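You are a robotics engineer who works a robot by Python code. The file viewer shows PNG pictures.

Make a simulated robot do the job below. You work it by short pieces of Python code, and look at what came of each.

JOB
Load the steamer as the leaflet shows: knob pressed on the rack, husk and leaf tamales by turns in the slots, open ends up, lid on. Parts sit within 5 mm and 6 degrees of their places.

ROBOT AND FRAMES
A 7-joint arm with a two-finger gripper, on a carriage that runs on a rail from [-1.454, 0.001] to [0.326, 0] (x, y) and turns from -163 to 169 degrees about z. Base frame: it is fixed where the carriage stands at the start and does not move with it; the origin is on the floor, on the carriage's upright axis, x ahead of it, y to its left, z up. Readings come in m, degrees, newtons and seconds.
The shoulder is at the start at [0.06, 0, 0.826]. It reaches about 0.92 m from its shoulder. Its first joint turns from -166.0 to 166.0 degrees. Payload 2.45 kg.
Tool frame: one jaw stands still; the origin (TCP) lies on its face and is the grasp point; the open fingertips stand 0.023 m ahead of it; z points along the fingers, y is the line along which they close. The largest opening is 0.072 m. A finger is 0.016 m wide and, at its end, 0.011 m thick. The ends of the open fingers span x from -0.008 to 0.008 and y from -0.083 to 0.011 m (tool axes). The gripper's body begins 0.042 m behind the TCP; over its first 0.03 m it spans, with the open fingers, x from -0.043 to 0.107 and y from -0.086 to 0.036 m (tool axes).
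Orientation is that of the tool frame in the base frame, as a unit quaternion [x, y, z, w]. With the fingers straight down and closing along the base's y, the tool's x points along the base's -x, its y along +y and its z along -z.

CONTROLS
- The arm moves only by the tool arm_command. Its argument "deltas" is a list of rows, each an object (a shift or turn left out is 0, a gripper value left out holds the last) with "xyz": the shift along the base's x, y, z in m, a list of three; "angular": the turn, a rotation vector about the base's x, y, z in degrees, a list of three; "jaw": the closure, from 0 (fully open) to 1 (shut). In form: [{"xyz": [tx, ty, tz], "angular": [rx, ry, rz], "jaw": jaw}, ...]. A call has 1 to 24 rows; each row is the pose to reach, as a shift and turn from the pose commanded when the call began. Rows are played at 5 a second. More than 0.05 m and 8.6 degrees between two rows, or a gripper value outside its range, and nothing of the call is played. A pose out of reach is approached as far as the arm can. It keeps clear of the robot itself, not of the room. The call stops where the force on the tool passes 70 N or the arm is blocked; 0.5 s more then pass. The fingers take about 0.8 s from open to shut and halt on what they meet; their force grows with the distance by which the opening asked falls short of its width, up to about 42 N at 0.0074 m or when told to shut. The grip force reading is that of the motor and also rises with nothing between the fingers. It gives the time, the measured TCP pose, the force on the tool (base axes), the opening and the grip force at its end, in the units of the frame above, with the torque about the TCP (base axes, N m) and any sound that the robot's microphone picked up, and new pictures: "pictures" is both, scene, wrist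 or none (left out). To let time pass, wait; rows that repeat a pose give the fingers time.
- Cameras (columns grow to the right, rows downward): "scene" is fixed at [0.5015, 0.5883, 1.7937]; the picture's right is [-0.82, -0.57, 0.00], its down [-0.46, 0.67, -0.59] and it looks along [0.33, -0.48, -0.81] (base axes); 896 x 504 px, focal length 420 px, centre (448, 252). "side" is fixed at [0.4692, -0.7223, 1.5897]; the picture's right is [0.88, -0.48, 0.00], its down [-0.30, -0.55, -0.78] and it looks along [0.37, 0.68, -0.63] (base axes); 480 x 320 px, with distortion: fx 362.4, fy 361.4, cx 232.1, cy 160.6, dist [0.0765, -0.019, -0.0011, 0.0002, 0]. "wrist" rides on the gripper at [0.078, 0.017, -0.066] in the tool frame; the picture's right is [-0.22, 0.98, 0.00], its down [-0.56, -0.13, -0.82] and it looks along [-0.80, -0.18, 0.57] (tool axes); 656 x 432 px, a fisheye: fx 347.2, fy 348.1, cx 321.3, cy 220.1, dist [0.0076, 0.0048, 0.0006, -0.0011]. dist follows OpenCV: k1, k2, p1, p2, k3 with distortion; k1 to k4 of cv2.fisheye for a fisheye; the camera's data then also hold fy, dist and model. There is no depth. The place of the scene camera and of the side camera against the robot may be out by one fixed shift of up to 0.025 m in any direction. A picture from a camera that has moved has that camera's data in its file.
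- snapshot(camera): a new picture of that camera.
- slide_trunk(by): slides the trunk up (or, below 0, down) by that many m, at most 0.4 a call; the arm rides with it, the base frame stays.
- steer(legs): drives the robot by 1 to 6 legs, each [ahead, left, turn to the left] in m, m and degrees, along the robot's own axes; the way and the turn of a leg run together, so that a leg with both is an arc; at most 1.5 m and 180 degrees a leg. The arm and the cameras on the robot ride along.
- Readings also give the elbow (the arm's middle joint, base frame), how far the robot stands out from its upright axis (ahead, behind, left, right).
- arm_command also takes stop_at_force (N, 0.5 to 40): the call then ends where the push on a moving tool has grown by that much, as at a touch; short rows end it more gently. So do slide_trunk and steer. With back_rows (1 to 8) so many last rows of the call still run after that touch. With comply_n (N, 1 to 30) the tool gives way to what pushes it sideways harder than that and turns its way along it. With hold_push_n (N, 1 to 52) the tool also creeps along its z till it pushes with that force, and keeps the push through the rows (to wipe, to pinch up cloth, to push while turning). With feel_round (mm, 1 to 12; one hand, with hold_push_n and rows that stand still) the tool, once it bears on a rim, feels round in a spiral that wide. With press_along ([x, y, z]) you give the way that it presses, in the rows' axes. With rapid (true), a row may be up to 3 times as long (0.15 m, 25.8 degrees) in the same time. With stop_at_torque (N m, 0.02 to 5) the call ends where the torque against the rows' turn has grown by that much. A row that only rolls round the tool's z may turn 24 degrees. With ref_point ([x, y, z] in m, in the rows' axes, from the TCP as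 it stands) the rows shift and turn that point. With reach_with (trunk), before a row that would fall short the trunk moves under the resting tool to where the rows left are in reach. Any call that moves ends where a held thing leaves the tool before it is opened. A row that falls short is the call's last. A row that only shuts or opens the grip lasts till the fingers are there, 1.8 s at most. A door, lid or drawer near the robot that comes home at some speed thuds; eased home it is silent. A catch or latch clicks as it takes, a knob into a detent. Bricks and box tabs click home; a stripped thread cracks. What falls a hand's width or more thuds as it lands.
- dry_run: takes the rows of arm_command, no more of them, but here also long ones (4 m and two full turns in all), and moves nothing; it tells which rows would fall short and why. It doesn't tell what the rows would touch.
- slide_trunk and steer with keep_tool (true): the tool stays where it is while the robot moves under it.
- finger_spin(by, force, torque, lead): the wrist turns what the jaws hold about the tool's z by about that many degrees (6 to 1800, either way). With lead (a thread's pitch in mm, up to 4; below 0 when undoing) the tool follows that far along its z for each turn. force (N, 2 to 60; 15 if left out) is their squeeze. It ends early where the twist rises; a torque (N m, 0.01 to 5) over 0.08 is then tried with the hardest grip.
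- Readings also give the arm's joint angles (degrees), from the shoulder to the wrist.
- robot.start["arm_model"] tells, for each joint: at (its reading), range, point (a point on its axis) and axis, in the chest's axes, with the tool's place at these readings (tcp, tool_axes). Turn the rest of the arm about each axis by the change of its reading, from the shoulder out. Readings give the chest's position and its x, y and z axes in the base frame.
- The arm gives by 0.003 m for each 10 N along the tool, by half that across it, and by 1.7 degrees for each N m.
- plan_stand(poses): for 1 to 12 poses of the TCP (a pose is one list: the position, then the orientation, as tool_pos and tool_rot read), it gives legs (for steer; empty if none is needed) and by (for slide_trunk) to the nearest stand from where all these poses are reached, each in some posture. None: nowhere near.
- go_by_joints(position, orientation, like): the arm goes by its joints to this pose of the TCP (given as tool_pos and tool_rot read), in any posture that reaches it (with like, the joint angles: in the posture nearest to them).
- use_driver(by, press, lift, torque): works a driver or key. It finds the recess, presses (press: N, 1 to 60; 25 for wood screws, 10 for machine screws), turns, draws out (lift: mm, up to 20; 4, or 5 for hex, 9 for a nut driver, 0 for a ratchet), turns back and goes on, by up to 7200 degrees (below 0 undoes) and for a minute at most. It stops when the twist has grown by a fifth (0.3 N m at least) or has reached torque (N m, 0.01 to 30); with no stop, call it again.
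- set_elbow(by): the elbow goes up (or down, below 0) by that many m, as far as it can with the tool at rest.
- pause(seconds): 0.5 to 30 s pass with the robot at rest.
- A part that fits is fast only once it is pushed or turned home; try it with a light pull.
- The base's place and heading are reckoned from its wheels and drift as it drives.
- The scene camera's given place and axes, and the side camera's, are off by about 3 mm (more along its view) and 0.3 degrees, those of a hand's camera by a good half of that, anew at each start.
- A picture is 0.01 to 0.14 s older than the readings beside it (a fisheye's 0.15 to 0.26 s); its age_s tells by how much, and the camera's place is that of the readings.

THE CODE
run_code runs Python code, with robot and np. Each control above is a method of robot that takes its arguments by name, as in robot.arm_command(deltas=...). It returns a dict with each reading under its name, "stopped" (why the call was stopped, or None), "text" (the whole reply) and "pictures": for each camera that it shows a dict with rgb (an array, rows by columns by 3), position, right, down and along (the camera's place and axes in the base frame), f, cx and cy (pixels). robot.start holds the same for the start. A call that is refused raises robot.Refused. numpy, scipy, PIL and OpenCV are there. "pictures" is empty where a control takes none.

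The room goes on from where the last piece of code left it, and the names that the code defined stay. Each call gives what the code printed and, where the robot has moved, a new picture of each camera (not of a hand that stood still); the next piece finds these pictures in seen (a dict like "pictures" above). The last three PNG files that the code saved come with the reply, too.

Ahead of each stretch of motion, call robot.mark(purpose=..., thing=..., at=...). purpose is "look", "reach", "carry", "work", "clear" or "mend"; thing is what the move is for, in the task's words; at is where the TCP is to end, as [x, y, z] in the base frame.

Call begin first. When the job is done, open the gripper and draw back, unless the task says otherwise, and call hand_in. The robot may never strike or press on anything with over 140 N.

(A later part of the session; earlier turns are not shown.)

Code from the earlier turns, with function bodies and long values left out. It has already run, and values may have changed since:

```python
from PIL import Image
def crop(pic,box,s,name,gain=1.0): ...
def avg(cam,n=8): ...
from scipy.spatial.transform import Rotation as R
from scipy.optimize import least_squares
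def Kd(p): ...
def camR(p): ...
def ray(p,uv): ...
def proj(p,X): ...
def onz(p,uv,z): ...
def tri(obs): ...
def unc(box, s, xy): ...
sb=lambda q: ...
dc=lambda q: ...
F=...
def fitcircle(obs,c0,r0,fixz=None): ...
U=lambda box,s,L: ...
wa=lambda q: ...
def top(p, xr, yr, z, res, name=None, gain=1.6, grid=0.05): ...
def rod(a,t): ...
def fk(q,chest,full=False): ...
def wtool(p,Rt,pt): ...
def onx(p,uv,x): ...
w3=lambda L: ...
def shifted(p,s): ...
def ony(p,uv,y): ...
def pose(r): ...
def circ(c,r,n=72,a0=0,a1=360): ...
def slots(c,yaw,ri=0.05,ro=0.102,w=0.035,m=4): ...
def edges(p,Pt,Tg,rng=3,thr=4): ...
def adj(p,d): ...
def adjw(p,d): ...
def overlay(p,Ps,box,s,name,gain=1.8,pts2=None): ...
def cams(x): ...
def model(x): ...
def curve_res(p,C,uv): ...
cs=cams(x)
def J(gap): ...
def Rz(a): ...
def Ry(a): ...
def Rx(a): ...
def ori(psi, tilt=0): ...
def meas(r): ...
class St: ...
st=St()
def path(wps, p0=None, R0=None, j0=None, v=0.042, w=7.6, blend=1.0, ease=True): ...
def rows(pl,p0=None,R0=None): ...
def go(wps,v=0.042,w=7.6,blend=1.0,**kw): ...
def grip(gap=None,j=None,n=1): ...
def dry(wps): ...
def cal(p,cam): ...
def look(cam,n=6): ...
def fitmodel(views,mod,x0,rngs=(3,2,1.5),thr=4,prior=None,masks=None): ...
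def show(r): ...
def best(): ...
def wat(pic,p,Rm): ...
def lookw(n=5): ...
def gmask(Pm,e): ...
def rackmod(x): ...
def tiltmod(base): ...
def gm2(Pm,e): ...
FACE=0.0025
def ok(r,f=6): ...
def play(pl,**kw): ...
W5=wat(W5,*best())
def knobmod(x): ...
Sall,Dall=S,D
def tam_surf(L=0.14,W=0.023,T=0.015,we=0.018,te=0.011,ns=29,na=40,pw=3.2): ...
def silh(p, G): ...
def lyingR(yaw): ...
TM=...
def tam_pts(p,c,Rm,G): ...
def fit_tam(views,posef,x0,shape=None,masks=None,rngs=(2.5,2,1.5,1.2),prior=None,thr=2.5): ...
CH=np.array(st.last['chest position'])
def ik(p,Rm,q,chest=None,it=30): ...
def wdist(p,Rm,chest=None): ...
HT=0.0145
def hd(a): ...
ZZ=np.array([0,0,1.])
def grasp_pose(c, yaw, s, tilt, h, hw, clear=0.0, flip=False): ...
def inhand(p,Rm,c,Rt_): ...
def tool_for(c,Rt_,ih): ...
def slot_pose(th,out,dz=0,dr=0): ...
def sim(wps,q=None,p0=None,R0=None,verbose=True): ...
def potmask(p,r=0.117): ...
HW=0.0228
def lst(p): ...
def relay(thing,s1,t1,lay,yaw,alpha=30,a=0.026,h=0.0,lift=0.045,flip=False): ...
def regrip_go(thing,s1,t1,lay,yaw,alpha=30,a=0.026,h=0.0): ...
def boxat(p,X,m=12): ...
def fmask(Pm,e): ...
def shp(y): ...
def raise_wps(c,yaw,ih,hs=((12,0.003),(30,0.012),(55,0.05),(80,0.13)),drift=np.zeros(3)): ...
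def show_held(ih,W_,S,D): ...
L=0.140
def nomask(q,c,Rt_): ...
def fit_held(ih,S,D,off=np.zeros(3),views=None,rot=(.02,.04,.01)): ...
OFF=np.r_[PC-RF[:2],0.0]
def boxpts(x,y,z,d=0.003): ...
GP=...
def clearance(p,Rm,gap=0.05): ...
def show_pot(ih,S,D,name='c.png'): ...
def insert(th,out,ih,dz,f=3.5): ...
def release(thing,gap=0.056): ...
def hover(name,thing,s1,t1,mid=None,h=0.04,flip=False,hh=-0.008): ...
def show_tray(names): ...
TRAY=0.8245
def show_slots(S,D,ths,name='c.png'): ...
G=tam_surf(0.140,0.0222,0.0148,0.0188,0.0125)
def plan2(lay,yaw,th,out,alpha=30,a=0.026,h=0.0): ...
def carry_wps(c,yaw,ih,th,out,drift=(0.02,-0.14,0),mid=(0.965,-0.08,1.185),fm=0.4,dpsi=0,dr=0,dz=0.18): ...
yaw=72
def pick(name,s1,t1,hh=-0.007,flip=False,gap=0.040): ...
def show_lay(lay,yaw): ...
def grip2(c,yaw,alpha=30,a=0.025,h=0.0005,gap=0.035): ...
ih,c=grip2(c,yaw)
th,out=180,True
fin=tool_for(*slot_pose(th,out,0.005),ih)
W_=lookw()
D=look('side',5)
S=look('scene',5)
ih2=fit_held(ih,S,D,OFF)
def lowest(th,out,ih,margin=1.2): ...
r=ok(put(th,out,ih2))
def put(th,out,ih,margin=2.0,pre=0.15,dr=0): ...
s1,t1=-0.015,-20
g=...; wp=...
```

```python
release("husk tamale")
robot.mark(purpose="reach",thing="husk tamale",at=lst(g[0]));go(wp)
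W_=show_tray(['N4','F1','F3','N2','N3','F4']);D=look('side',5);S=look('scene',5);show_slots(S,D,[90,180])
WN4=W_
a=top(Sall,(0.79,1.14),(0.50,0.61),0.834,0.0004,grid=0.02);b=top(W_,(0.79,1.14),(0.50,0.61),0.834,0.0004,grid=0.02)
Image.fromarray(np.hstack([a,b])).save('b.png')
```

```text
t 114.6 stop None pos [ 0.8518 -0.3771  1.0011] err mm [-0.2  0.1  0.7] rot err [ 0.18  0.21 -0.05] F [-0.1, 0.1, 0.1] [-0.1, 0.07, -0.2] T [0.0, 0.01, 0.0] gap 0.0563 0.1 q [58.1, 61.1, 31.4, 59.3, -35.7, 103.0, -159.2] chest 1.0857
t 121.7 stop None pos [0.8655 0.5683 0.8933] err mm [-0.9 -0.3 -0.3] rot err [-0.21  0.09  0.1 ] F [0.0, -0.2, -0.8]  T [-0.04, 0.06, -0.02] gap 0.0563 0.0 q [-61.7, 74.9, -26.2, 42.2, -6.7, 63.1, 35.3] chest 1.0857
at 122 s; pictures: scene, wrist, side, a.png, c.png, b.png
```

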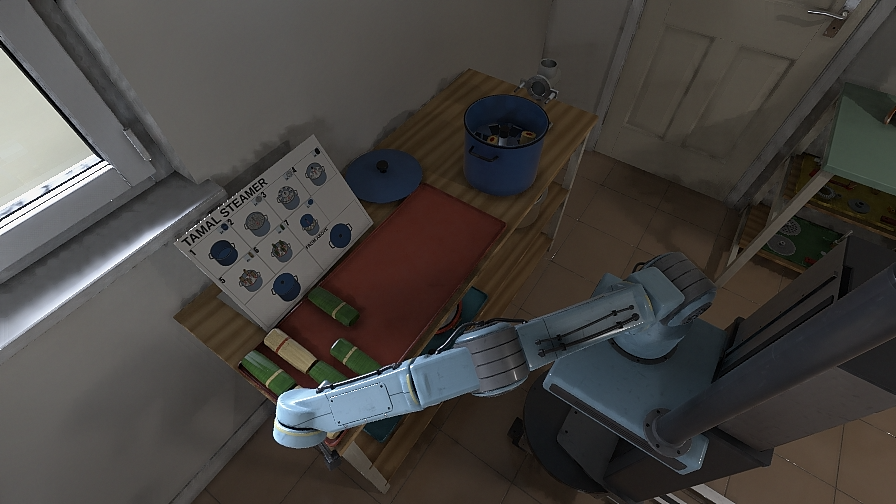

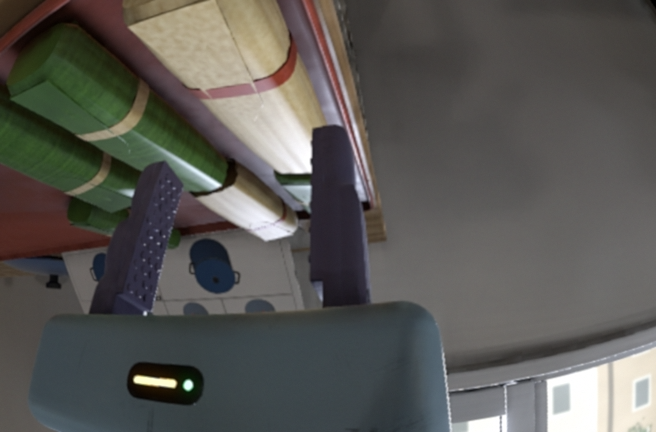

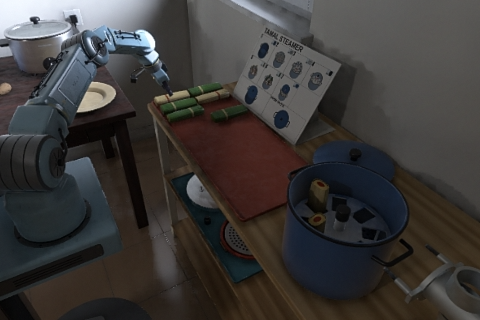

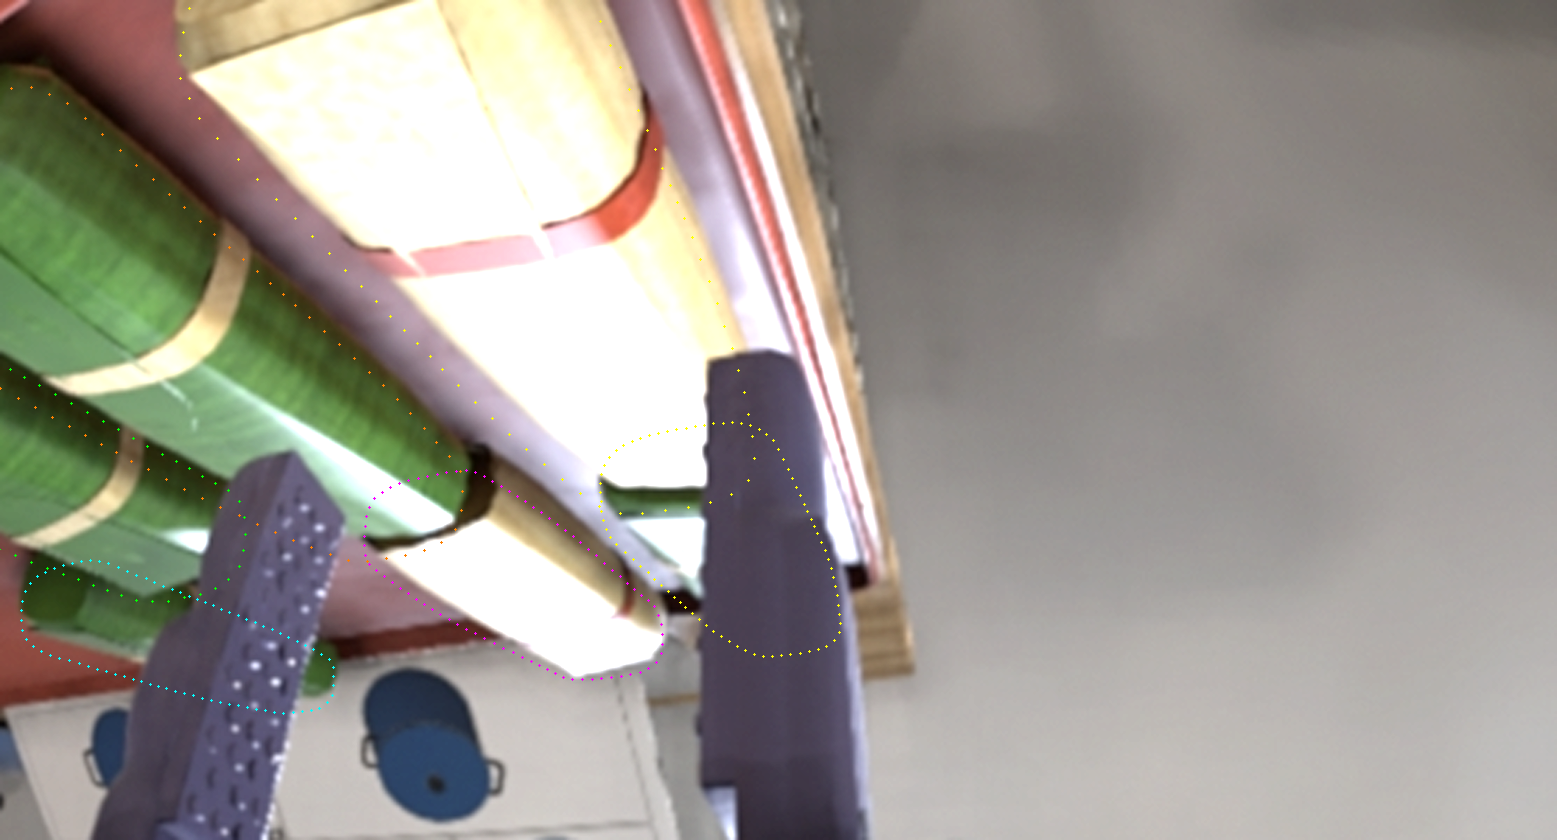

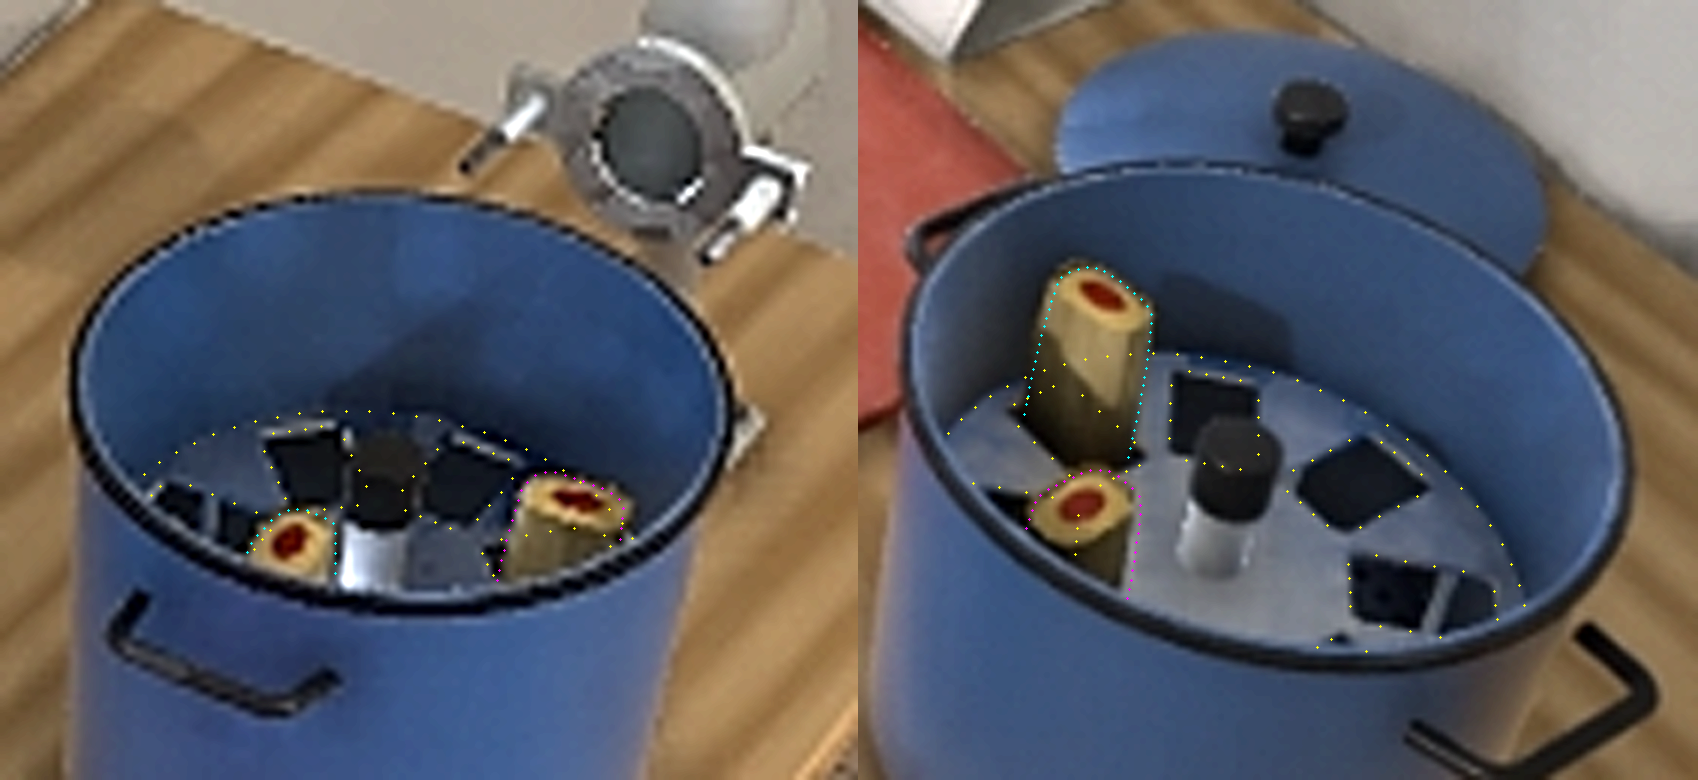

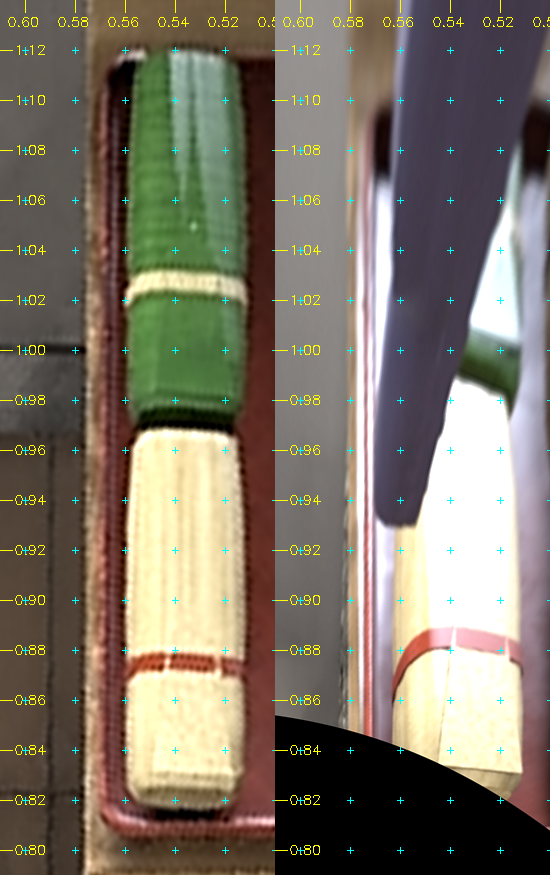

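```python
# front rim of the tray seen from two wrist stops and both fixed cameras
crop(W5,(40,0,340,200),4,'a.png',2.4)
ims=[]
for z in(0.830,0.834,0.838):
    ims.append(np.vstack([top(q,(0.795,0.845),(-0.19,-0.08),z,0.00025,gain=2.2,grid=0.02) for q in(W5,shifted(Sall,[0,0.003,0]),shifted(D,[0,0.003,0]))]))
Image.fromarray(np.hstack(ims)).save('b.png')
print(tri([(W5,(74,97)),(shifted(cs[0],[0,0.003,0]),F['trayc'][0]),(shifted(cs[1],[0,0.003,0]),F['trayc'][1])]))
```

```text
(array([ 0.8115, -0.1625,  0.8308]), [0.0027, 0.0022, 0.0022])
at 122 s; pictures: a.png, b.png
```

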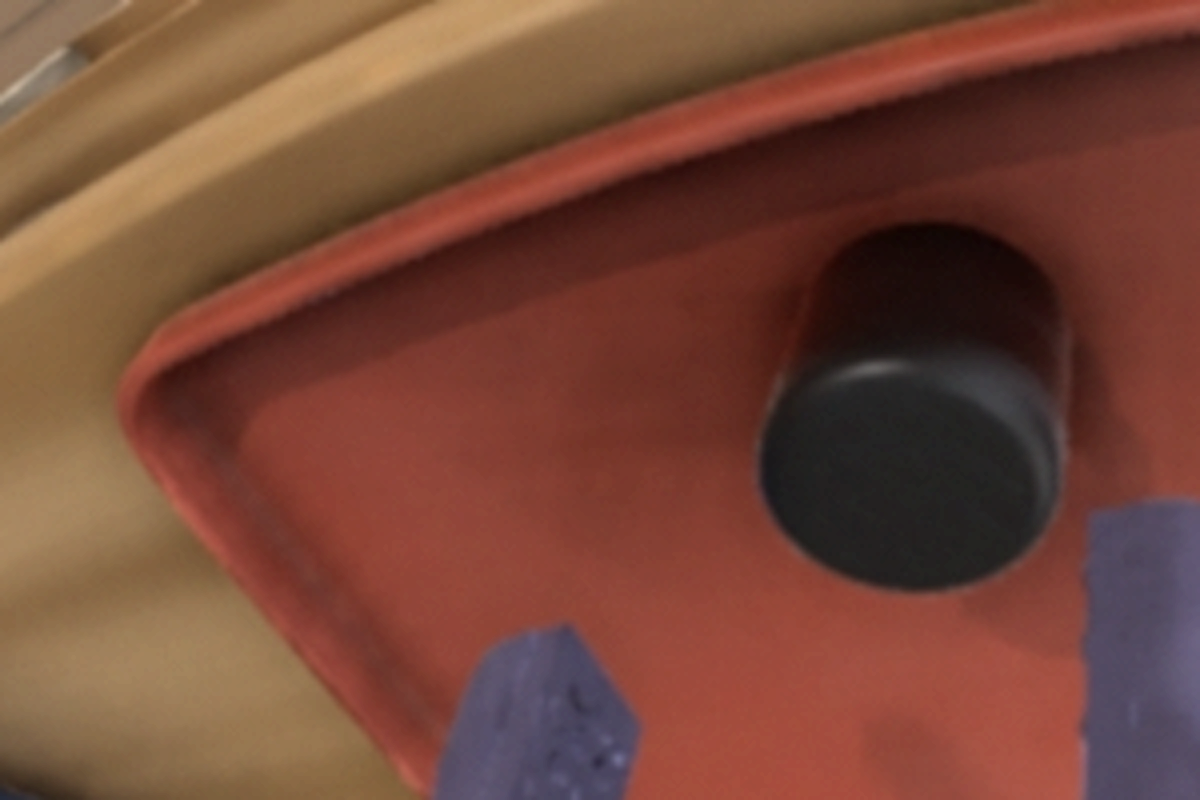

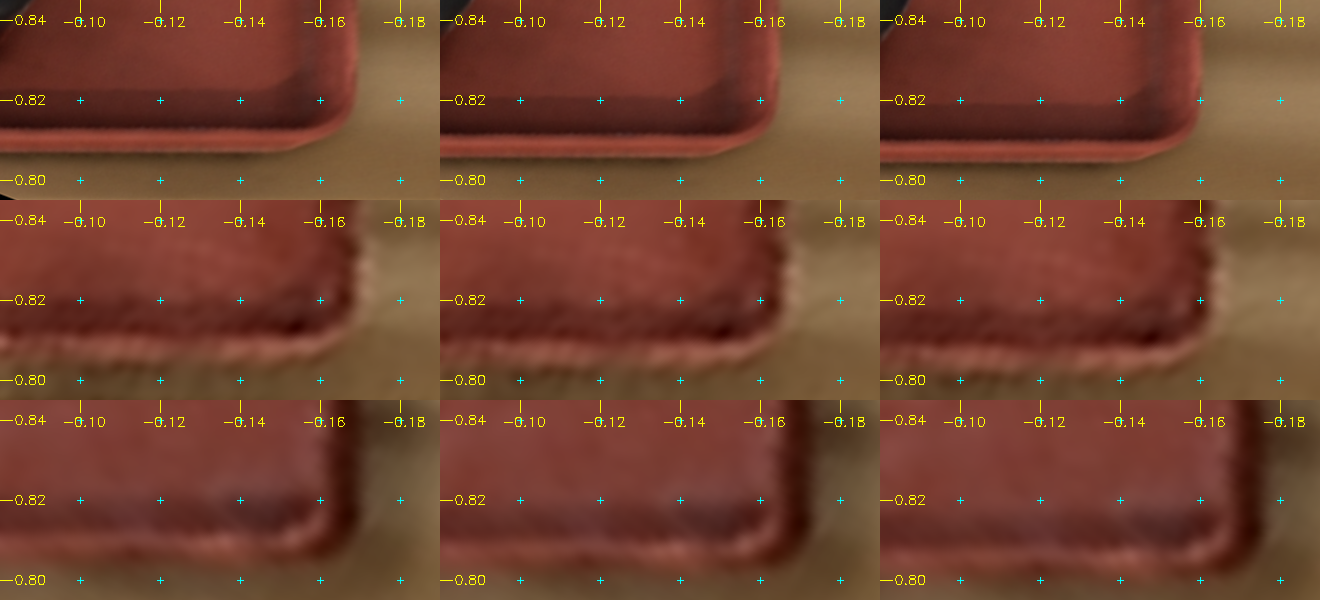

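```python
TM['N4'][1]+=0.0005;TM['N4'][2]=-0.6
pick('N4',s1,t1,hh=-0.002)
lay=(0.93,0.15);yaw=-70
relay("husk tamale",s1,t1,lay,yaw,lift=0.052)
regrip_go("husk tamale",s1,t1,lay,yaw,alpha=25,a=0.024,h=0.0015)
c=show_lay(lay,yaw)
```

```text
t 122.9 stop None pos [0.8654 0.5648 0.858 ] err mm [-0.8 -0.1 -0.6] rot err [ 0.05 -0.33  0.22] F [-0.4, 0.0, -0.1]  T [0.01, -0.02, -0.02] gap 0.0536 0.2 q [-61.7, 77.0, -25.5, 44.1, -5.3, 57.7, 37.2] chest 1.0857
t 124.1 stop None pos [0.8654 0.5652 0.8589] err mm [-0.6  0.4  0.5] rot err [-0.09 -0.01  0.14] F [0.0, -0.6, 0.0] [-0.01, 0.1, 0.09] T [0.01, 0.04, 0.02] gap 0.0454 24.5 q [-61.5, 77.1, -25.4, 43.4, -5.5, 58.6, 36.8] chest 1.0857
t 127.8 stop None pos [0.9454 0.1806 0.8601] err mm [-0.6  0.4  0.6] rot err [-0.06 -0.04  0.23] F [1.0, 0.1, -0.5]  T [0.02, -0.01, 0.04] gap 0.0454 24.2 q [-46.6, 65.8, -40.0, 84.5, 12.2, 47.9, 64.5] chest 1.085
t 128.3 stop None pos [0.9455 0.1806 0.86  ] err mm [-0.3  0.4  0.3] rot err [-0.01 -0.07  0.23] F [-1.0, 0.0, -0.5] [-0.06, 0.09, -0.48] T [-0.01, -0.02, -0.02] gap 0.0587 0.0 q [-46.6, 65.8, -40.0, 84.5, 12.2, 47.9, 64.5] chest 1.085
t 131.5 stop None pos [0.9785 0.0952 0.8507] err mm [ 1.9 -0.6  0.5] rot err [-0.1  -0.15  0.04] F [0.3, -0.7, -0.2]  T [-0.03, 0.0, 0.03] gap 0.0551 0.0 q [8.5, 77.6, 7.3, 59.4, 17.3, 101.5, 9.2] chest 1.0856
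lay fit along/across mm -1.2184712592084843 2.7792166792454647 0.7391782415088954 (0.31, [44, 79])
at 132 s; pictures: scene, wrist, side, a.png
```

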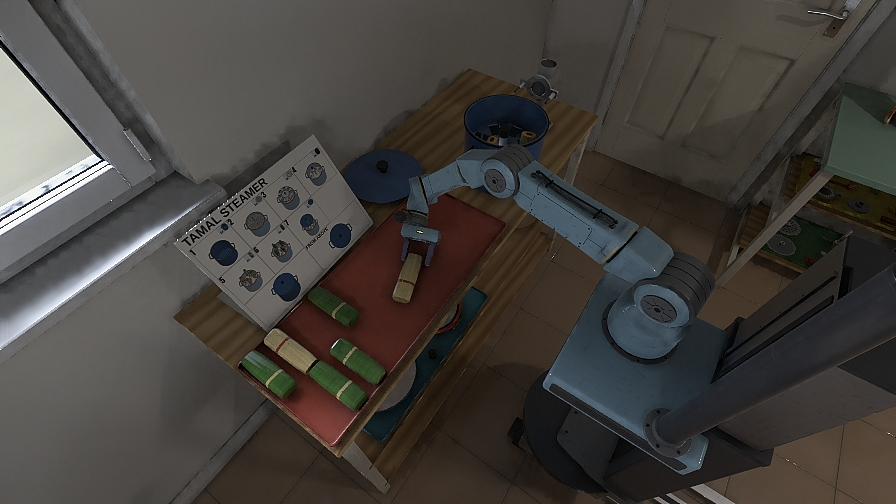

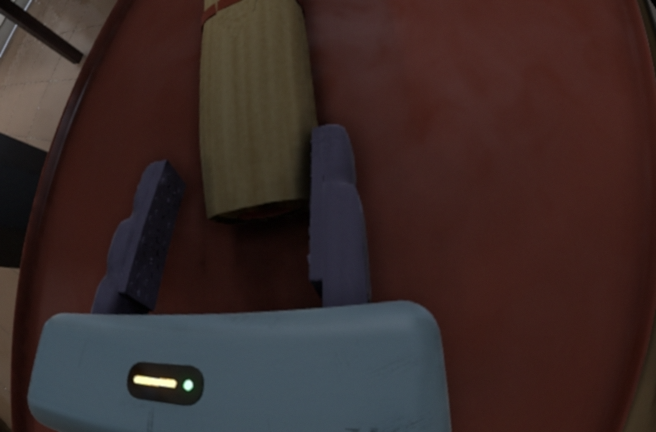

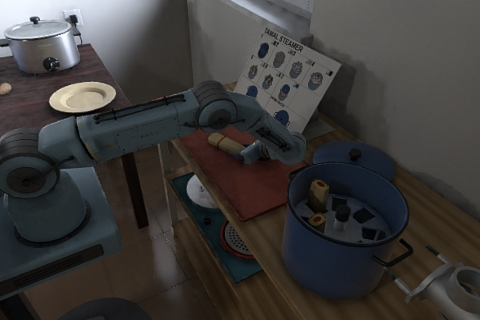

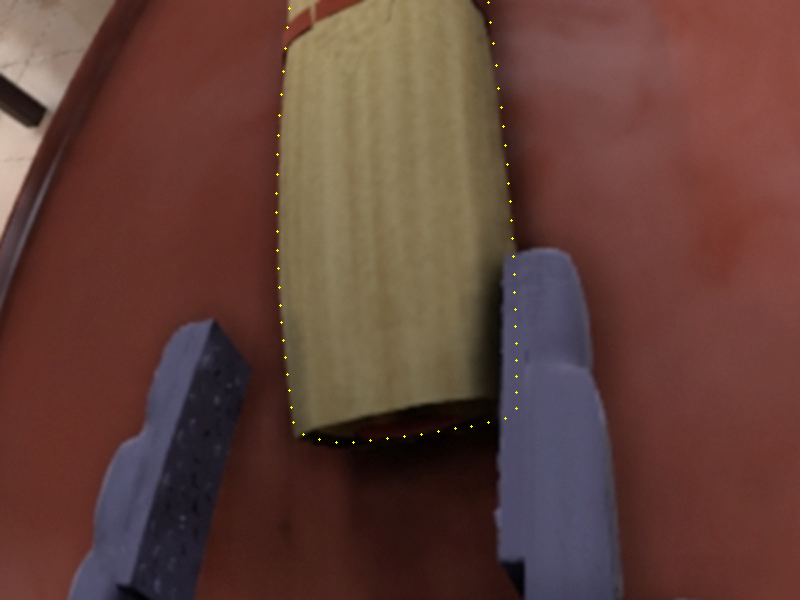

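```python
ih,c=grip2(c,yaw,alpha=25,a=0.023,h=0.0012)
th,out=270,False
wp=carry_wps(c,yaw,ih,th,out,mid=(0.96,-0.09,1.19),fm=0.3)
fin=tool_for(*slot_pose(th,out,0.012),ih);sim(wp+[fin]);r=dry(wp+[fin]);assert 'every row' in r['text']
robot.mark(purpose="carry",thing="husk tamale",at=lst(fin[0]));go(wp)
W_=lookw();D=look('side',5);S=look('scene',5)
ih2=fit_held(ih,S,D,OFF);show_held(ih2,W_,shifted(S,OFF),shifted(D,OFF));lowest(th,out,ih2,2)
```

```text
t 132.7 stop None pos [0.9774 0.0953 0.8498] err mm [-0.  -1.1 -0.2] rot err [ 0.01 -0.15  0.09] F [-0.2, 0.0, 0.0]  T [0.05, -0.01, 0.03] gap 0.0418 33.2 q [8.5, 77.6, 7.4, 59.5, 17.3, 101.4, 9.2] chest 1.0856
[0.975 0.101 0.881] q [ 5 69  4 68 18 90 16] step 6 err 0.0000 wd 0.650
[0.97  0.106 0.928] q [-1 57 -1 76 16 77 27] step 5 err 0.0000 wd 0.623
[0.96  0.105 1.003] q [-13  45  -9  83   1  66  47] step 5 err 0.0000 wd 0.600
[0.95  0.087 1.095] q [-24  36 -18  84 -24  69  63] step 7 err 0.0000 wd 0.596
[ 0.96 -0.09  1.19] q [ -8  27 -17  85 -27  60  32] step 7 err 0.0000 wd 0.592
[ 0.942 -0.389  1.187] q [ 39  41   0  58  -2  74 -68] step 14 err 0.0000 wd 0.677
[ 0.941 -0.414  1.177] q [ 41  44   0  54  -3  76 -70] step 4 err 0.0000 wd 0.687
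[ 0.941 -0.414  1.009] q [ 42  51   2  70  10  49 -71] step 8 err 0.0000 wd 0.643
every row is in reach
t 139.7 stop None pos [ 0.9405 -0.4129  1.1771] err mm [-0.5  0.9 -0.4] rot err [-0.04 -0.13 -0.09] F [-0.2, -0.3, -1.4]  T [0.06, 0.05, 0.02] gap 0.0418 33.1 q [40.3, 44.1, -1.1, 54.3, -1.5, 75.4, -70.1] chest 1.0856
fit [ 3.  -0.5  0.2] own axes [-3.   0.6  0.2] [0.5 4.7] 0.41 [47, 39] bottom [ 0.9652 -0.4377  1.0395] pred [ 0.9526 -0.4364  1.0388]
dz 0.007 {'body': 13.5, 'block': 58.1, 'cam': 2.2, 'fixed': 57.8, 'arm': 11.8, 'moving': 7.8}
at 140 s; pictures: scene, wrist, side, a.png, b.png
```

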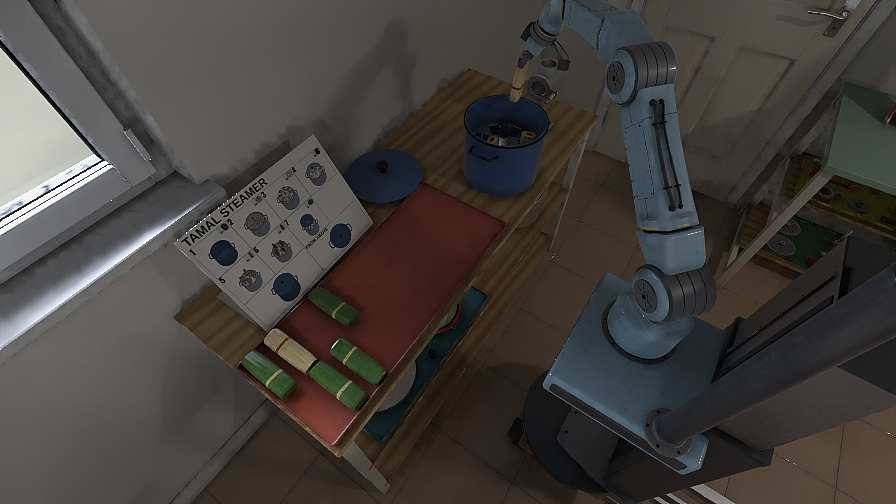

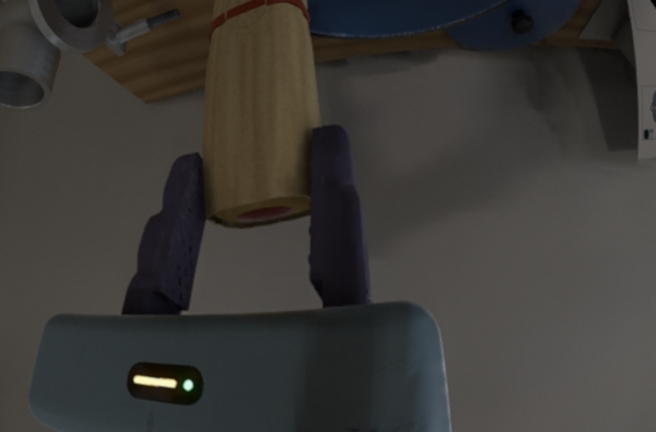

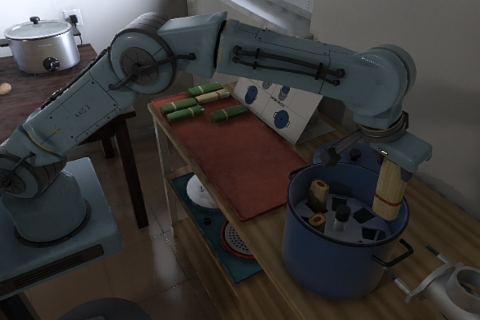

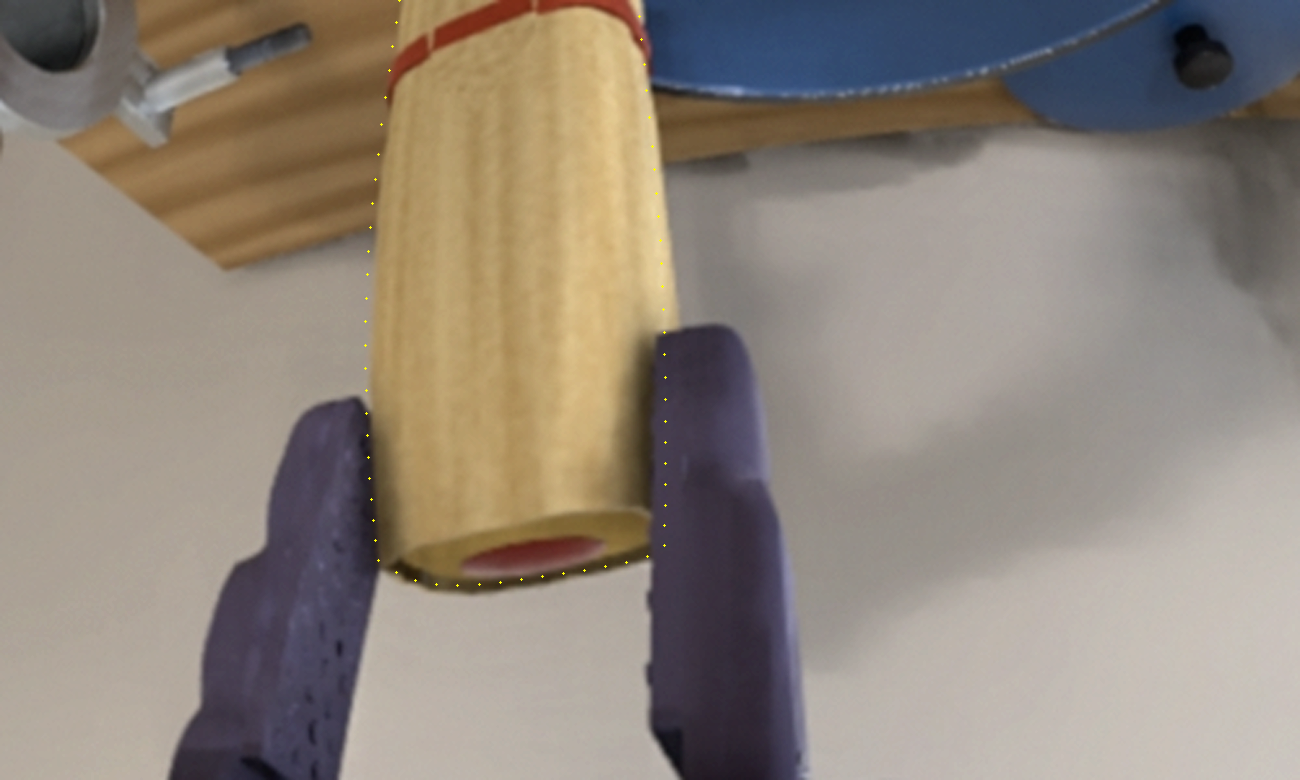

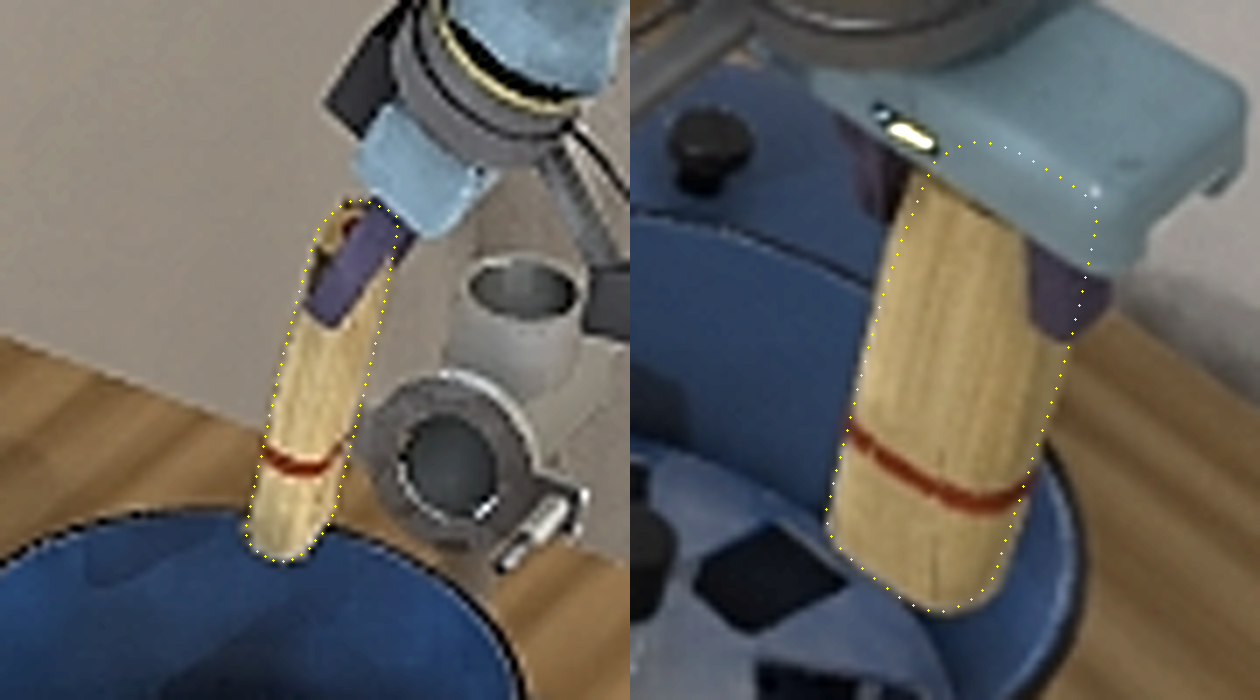

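```python
ih2=fit_held(ih2,S,D,OFF)
r=put(th,out,ih2,margin=3.0)
v=TM['F3']
g=grasp_pose(v,v[2],L/2-0.021,43,0.001,0.021,0.005)
X=GP['block']@g[1].T+g[0];print('block low',X[:,2].min()-TRAY, 'body low',(GP['body']@g[1].T+g[0])[:,2].min()-TRAY)
wp=[(np.r_[st.p[:2]+[0,0.002],1.10],st.R,None,0.7),(np.array([0.96,-0.14,1.10]),ori(50,-10),J(0.056)),(np.array([0.97,0.17,1.05]),ori(-20,15),None),(g[0]+0.11*ZZ,g[1],None),(g[0]+0.035*ZZ,g[1],None,0.6)]
c=np.r_[v[:2],TRAY+HT];ih=inhand(*grasp_pose(v,v[2],L/2-0.021,43,0.001,0.021),c,lyingR(v[2]))
w2=carry_wps(c,v[2],ih,0,True,drift=(-0.08,-0.12,0),mid=(0.99,-0.02,1.185),fm=0.7,dr=-0.04)
print(lowest(0,True,ih,2))
allw=wp+[g]+w2+[tool_for(*slot_pose(0,True,d),ih) for d in(0.12,0.074,0.01)]
sim(allw);r=dry(allw)
```

```text
fit [-0.2  0.8 -0.7] own axes [ 0.2 -0.8 -0.7] [1.  0.4] 0.44 [50, 46] bottom [ 0.966  -0.4389  1.0389] pred [ 0.9652 -0.4377  1.0395]
dz 0.006 {'body': 12.9, 'block': 56.4, 'cam': 3.1, 'fixed': 56.7, 'arm': 12.9, 'moving': 6.4}
every row is in reach
t 141.3 stop None pos [ 0.9414 -0.4145  1.0726] err mm [ 1.3  0.1 -1.1] rot err [ 0.02 -0.06  0.31] F [-0.5, 0.7, -2.0]  T [0.03, 0.0, 0.03] gap 0.0418 32.7 q [39.9, 49.7, -0.9, 60.5, -0.2, 67.1, -69.1] chest 1.0856
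t 144.5 stop None pos [ 0.9397 -0.4146  1.0058] err mm [-0.4 -0.   0.1] rot err [-0.03 -0.11  0.3 ] F [0.5, 0.1, -1.3]  T [0.03, 0.05, 0.02] gap 0.0418 32.4 q [40.7, 53.3, 0.6, 65.3, 3.5, 57.1, -68.6] chest 1.0856
block low 0.03810018333227361 body low 0.04939802340399613
dz 0.019 {'body': 2.7, 'block': 36.1, 'cam': 31.1, 'fixed': -1.8, 'arm': 23.8, 'moving': 40.9}
0.019000000000000003
[ 0.94  -0.413  1.1  ] q [ 40  48  -1  58  -3  71 -69] step 5 err 0.0000 wd 0.676
[ 0.96 -0.14  1.1 ] q [  4  35 -14  83 -12  62   6] step 11 err 0.0000 wd 0.598
[0.97 0.17 1.05] q [-23  42 -18  83  15  63  85] step 8 err 0.0000 wd 0.601
[0.975 0.442 0.967] q [-74  84 -83  70  65  50 172] step 27 err 0.0059 wd 0.644
[0.975 0.442 0.892] q [-74  95 -88  69  76  51 172] step 6 err 0.0042 wd 0.647
[0.975 0.442 0.857] q [-73 101 -91  68  81  52 172] step 5 err 0.0084 wd 0.651
[0.983 0.445 0.887] q [-67  95 -91  59  71  68 171] step 8 err 0.0015 wd 0.675
[0.998 0.431 0.932] q [-53  88 -89  37  56  94 168] step 10 err 0.0000 wd 0.718
[1.021 0.391 1.003] q [-15  80 -98  13  65 125 172] step 19 err 0.2803 wd 0.786
[1.038 0.327 1.093] q [   8   70 -101   13   81  143  172] step 6 err 0.4737 wd 0.846
[ 0.99  -0.02   1.185] q [  49   44 -147   13 -164  164 -172] step 189 err 0.7554 wd 0.708
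[ 1.008 -0.316  1.184] q [  73   38 -147   13 -164  164 -172] step 4 err 0.9127 wd 0.684
[ 1.009 -0.341  1.174] q [  73   42 -147   13 -161  164 -172] step 4 err 0.8938 wd 0.690
[ 1.049 -0.339  1.114] q [  20  118 -147  145 -164  127  -32] step 134 err 0.6453 wd 0.710
[ 1.049 -0.339  1.068] q [   9  118 -147  147 -164  113  -44] step 13 err 0.6316 wd 0.702
[ 1.049 -0.339  1.004] q [   7  118 -147  147 -164  110  -39] step 5 err 0.6634 wd 0.695
would fall short: row 9, 10, 11 (row 9: joint 7 at its end (1 is at the shoulder); short by 0.062 m and 26.0 degrees; another posture of the arm reaches the last pose; with reach_with the robot looks for a place from which the rows are in reach)
at 145 s; pictures: scene, wrist, side
```

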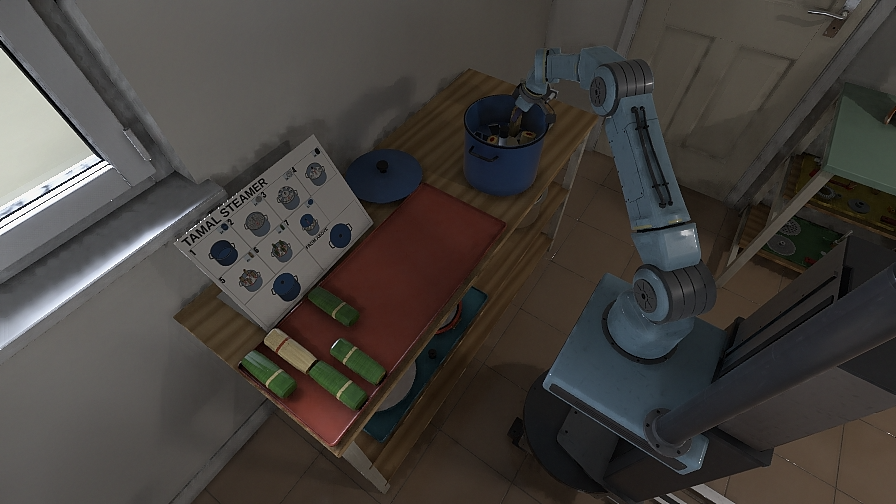

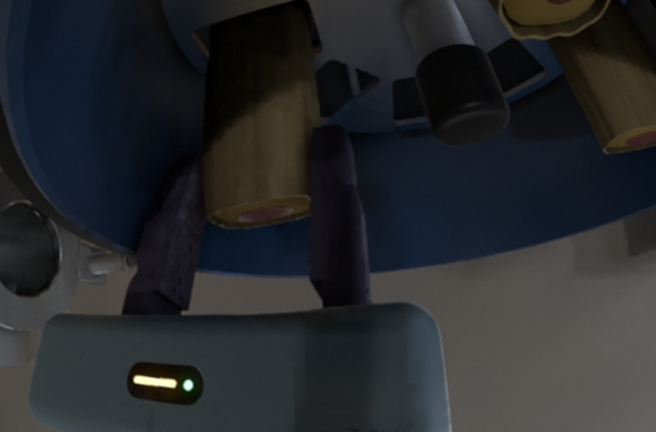

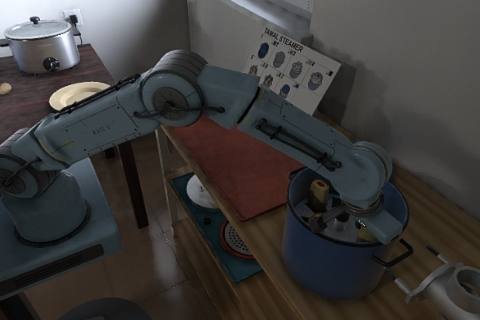

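```python
def ik_fix(p,Rm,q3,qi):
    def res(y):
        q=np.r_[y[:2],q3,y[2:]];pp,RR=fk(q,CH);return np.r_[p-pp,0.2*R.from_matrix(Rm@RR.T).as_rotvec()]
    s=least_squares(res,np.r_[qi[:2],qi[3:]]);return np.r_[s.x[:2],q3,s.x[2:]],np.linalg.norm(s.fun)
poses={'F3':g,'N2':grasp_pose(TM['N2'],TM['N2'][2],L/2-0.023,65,0.001,0.021),'F4':grasp_pose(TM['F4'],TM['F4'][2],-0.03,42,-0.002,HW,0,True),'lid':(np.array([1.228,-0.142,0.878]),ori(-98,52))}
for k,(p,Rm) in poses.items():
    print(k,wdist(p,Rm))
    for sgn in(1,-1):
        q=np.array([-40,70,0,60,40,60,170.]) if sgn>0 else np.array([-40,70,0,60,-100,-60,0.])
        q,_=ik_fix(p,Rm,0,q);qq=q
        for q3 in(0,-20,-40,-60,-80,0,20,40):
            if q3==0:q=qq
            q,e=ik_fix(p,Rm,q3,q);print('  ',np.round(q).astype(int),round(e,4))
```

```text
F3 0.6508101146149002
   [-43  69   0  68 116 -34 114] 0.0
   [-53  70 -20  68 142 -22  96] 0.0
   [-62  75 -40  68 194 -18  55] 0.0
   [-69  83 -60  68 245 -27  24] 0.0
   [-73  94 -80  68 275 -42  19] 0.0
   [-43  69   0  68 116 -34 114] 0.0
   [-33  70  20  68 102 -47 120] 0.0
   [-24  75  40  68  92 -62 122] 0.0
   [-43  69   0  68 -81  34 -84] 0.0
   [-53  70 -20  68 -50  22 -96] 0.0
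   [ -62   75  -40   68    5   18 -134] 0.0
   [ -69   83  -60   68   51   27 -170] 0.0
   [ -73   94  -80   68   73   42 -183] 0.0
   [-43  69   0  68 -81  34 -84] 0.0
   [ -33   70   20   68 -103   47  -85] 0.0
   [ -24   75   40   68 -121   62  -91] 0.0
N2 0.48956681909731975
   [-53  62   0 109  75 -71 192] 0.0
   [-69  65 -20 109  72 -53 198] 0.0
   [-83  72 -40 109  63 -35 210] 0.0
   [-95  87 -60 109  25 -17 254] 0.0
   [-103  107  -80  109  -41  -27  342] 0.0
   [-53  62   0 109  75 -71 192] 0.0
   [-38  65  20 109  77 -88 187] 0.0
   [ -24   72   40  109   77 -106  182] 0.0
   [ -53   62    0  109 -144   70  -27] 0.0
   [ -69   65  -20  109 -136   53  -10] 0.0
   [ -83   72  -40  109 -135   35   12] 0.0
   [ -95   87  -60  109 -164   17   65] 0.0
   [-103  107  -80  109 -235   27  148] 0.0
   [ -53   62    0  109 -144   70  -27] 0.0
   [ -38   65   20  109 -154   88  -44] 0.0
   [ -24   72   40  109 -170  106  -65] 0.0
F4 0.7132997074905089
   [-46  80   0  40 -61  46 247] 0.0
   [-52  81 -20  40 -33  40 239] 0.0
   [-57  84 -40  40  -3  39 226] 0.0
   [-62  89 -60  40  26  43 212] 0.0
   [-64  95 -80  40  49  50 202] 0.0
   [-46  80   0  40 -61  46 247] 0.0
   [-40  81  20  40 -86  53 251] 0.0
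   [ -35   84   40   40 -108   62  249] 0.0
   [ -46   80    0   40  -61   46 -113] 0.0
   [ -52   81  -20   40  -33   40 -121] 0.0
   [ -57   84  -40   40   -3   39 -134] 0.0
   [ -62   89  -60   40   26   43 -148] 0.0
   [ -64   95  -80   40   49   50 -158] 0.0
   [ -46   80    0   40  -61   46 -113] 0.0
   [ -40   81   20   40  -86   53 -109] 0.0
   [ -35   84   40   40 -108   62 -111] 0.0
lid 0.7208519962895419
   [  10   83    0   34 -356   13  528] 0.0
   [   5   83  -20   34 -313   17  502] 0.0
   [   0   86  -40   34 -287   24  491] 0.0
   [  -3   90  -60   34 -269   32  489] 0.0
   [  -5   95  -80   34 -255   39  491] 0.0
   [  10   83    0   34 -356   13  528] 0.0
   [  15   83   20   34 -404   16  556] 0.0
   [  20   86   40   34 -437   22  568] 0.0
   [  10   83    0   34  191  -13 -365] 0.0
   [   5   83  -20   34  235  -17 -389] 0.0
   [   0   86  -40   34  265  -24 -397] 0.0
   [  -3   90  -60   34  287  -32 -395] 0.0
   [  -5   95  -80   34  305  -39 -389] 0.0
   [  10   83    0   34  191  -13 -365] 0.0
   [  15   83   20   34  144  -15 -336] 0.0
   [  20   86   40   34  114  -22 -321] 0.0
at 145 s; pictures: none, as the robot has not moved
```

```python
def byw(w,psi,tilt,j=None,f=1):
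    Rm=ori(psi,tilt);return (np.array(w)+0.1816*Rm[:,2],Rm,j,f)
def wr(p,Rm): return np.array(p)-0.1816*Rm[:,2]
v=TM['F3'];AL=44
g=grasp_pose(v,v[2],L/2-0.020,90-AL,0.0015,0.021,0.005);gg=grasp_pose(v,v[2],L/2-0.020,90-AL,0.0015,0.021)
print('block low',(GP['block']@g[1].T+g[0])[:,2].min()-TRAY,wr(st.p,st.R),wr(*g))
wp=[(np.r_[st.p[:2]+[0,0.002],1.085],st.R,None,0.7),byw((0.89,-0.13,1.26),145,-5,J(0.056)),byw((0.88,0.17,1.21),205,18),(g[0]+0.10*ZZ,g[1],None),(g[0]+0.035*ZZ,g[1],None,0.6)]
c=np.r_[v[:2],TRAY+HT];ih=inhand(*gg,c,lyingR(v[2]))
def f3_carry(c,ih):
    w2=raise_wps(c,v[2],ih,hs=((10,0.006),(22,0.055)))
    hov=tool_for(*slot_pose(0,True,0.18,-0.035),ih)
    return w2+[byw((0.875,0.33,1.20),240,-8),byw((0.86,0.2,1.27),185,-36),byw((0.88,0.03,1.31),110,-AL),byw((0.94,-0.12,1.32),50,-AL),(hov[0]+0.008*ZZ+[-0.01,0.01,0],hov[1],None),(hov[0],hov[1],None,0.6)]
w2=f3_carry(c,ih)
print(lowest(0,True,ih,2))
allw=wp+[gg]+w2+[tool_for(*slot_pose(0,True,d),ih) for d in(0.13,0.074,0.015)]
sim(allw);r=dry(allw)
for p,Rm,_ in path(w2,gg[0],gg[1],0)[::2]:
    X=(G.reshape(-1,3)@ih[1].T+ih[0])@Rm.T+p;print(np.round(X[X[:,2].argmin()],3),round(np.degrees(np.arcsin((Rm@ih[1])[2,2]))),end=' | ')
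```

```text
block low 0.0343891328880267 [ 0.8782 -0.4212  1.1764] [0.8425 0.4423 0.9826]
dz 0.015 {'body': 2.9, 'block': 35.0, 'cam': 31.8, 'fixed': -1.9, 'arm': 23.9, 'moving': 41.8}
0.015
[ 0.94  -0.413  1.085] q [ 40  49   0  60  -1  68 -68] step 6 err 0.0000 wd 0.672
[ 0.899 -0.117  1.079] q [ 18  30   5  95 -14  62 -87] step 7 err 0.0000 wd 0.552
[0.904 0.119 1.037] q [-14  34   7  98 -44  58 -92] step 4 err 0.0000 wd 0.540
[0.973 0.442 0.956] q [-43  59   2  72 -81  39 -90] step 5 err 0.0000 wd 0.637
[0.973 0.442 0.891] q [-44  65   0  71 -87  36 -80] step 5 err 0.0000 wd 0.641
[0.973 0.447 0.856] q [-44  69   0  68 -89  35 -77] step 4 err 0.0000 wd 0.649
[0.981 0.447 0.886] q [ -38   67    8   62  -69   41 -106] step 15 err 0.0000 wd 0.666
[0.995 0.447 0.96 ] q [ -34   67   16   47  -54   62 -139] step 18 err 0.0000 wd 0.701
[0.853 0.343 1.02 ] q [ -20   45   23   82  -29   69 -126] step 7 err 0.0000 wd 0.603
[0.851 0.306 1.123] q [  -4   31   26   96   15   53 -102] step 5 err 0.0000 wd 0.549
[0.999 0.073 1.179] q [  1  24   6  96  23  22 -46] step 10 err 0.0000 wd 0.547
[ 1.037 -0.201  1.189] q [ -8  37 -34  78  -5  34  16] step 9 err 0.0000 wd 0.617
[ 1.004 -0.331  1.184] q [  0  54 -50  52 -20  72  42] step 8 err 0.0000 wd 0.690
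[ 1.014 -0.341  1.176] q [  2  57 -49  48 -19  74  41] step 5 err 0.0000 wd 0.699
[ 1.049 -0.34   1.126] q [  5  65 -49  37 -18  78  43] step 6 err 0.0000 wd 0.717
[ 1.049 -0.34   1.07 ] q [  3  67 -48  44 -15  69  49] step 5 err 0.0000 wd 0.706
[ 1.049 -0.34   1.011] q [  2  71 -48  48 -13  62  54] step 4 err 0.0000 wd 0.699
every row is in reach
[1.1   0.471 0.825] 2 | [1.106 0.471 0.841] 12 | [1.097 0.464 0.876] 22 | [1.04  0.414 0.884] 33 | [0.975 0.367 0.888] 44 | [0.916 0.331 0.897] 54 | [0.897 0.319 0.916] 61 | [0.885 0.315 0.938] 68 | [0.872 0.313 0.961] 75 | [0.874 0.308 0.983] 81 | [0.901 0.266 0.996] 83 | [0.932 0.218 1.008] 85 | [0.963 0.17  1.02 ] 87 | [0.994 0.121 1.031] 88 | [1.022 0.069 1.042] 90 | code49:19: RuntimeWarning: invalid value encountered in arcsin
  X=(G.reshape(-1,3)@ih[1].T+ih[0])@Rm.T+p;print(np.round(X[X[:,2].argmin()],3),round(np.degrees(np.arcsin((Rm@ih[1])[2,2]))),end=' | ')
Traceback (most recent call last):
  File "code49", line 19, in <module>
    X=(G.reshape(-1,3)@ih[1].T+ih[0])@Rm.T+p;print(np.round(X[X[:,2].argmin()],3),round(np.degrees(np.arcsin((Rm@ih[1])[2,2]))),end=' | ')
                                                                                  ~~~~~^^^^^^^^^^^^^^^^^^^^^^^^^^^^^^^^^^^^^^^^
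ValueError: cannot convert float NaN to integer
at 145 s; pictures: scene, wrist, side
```

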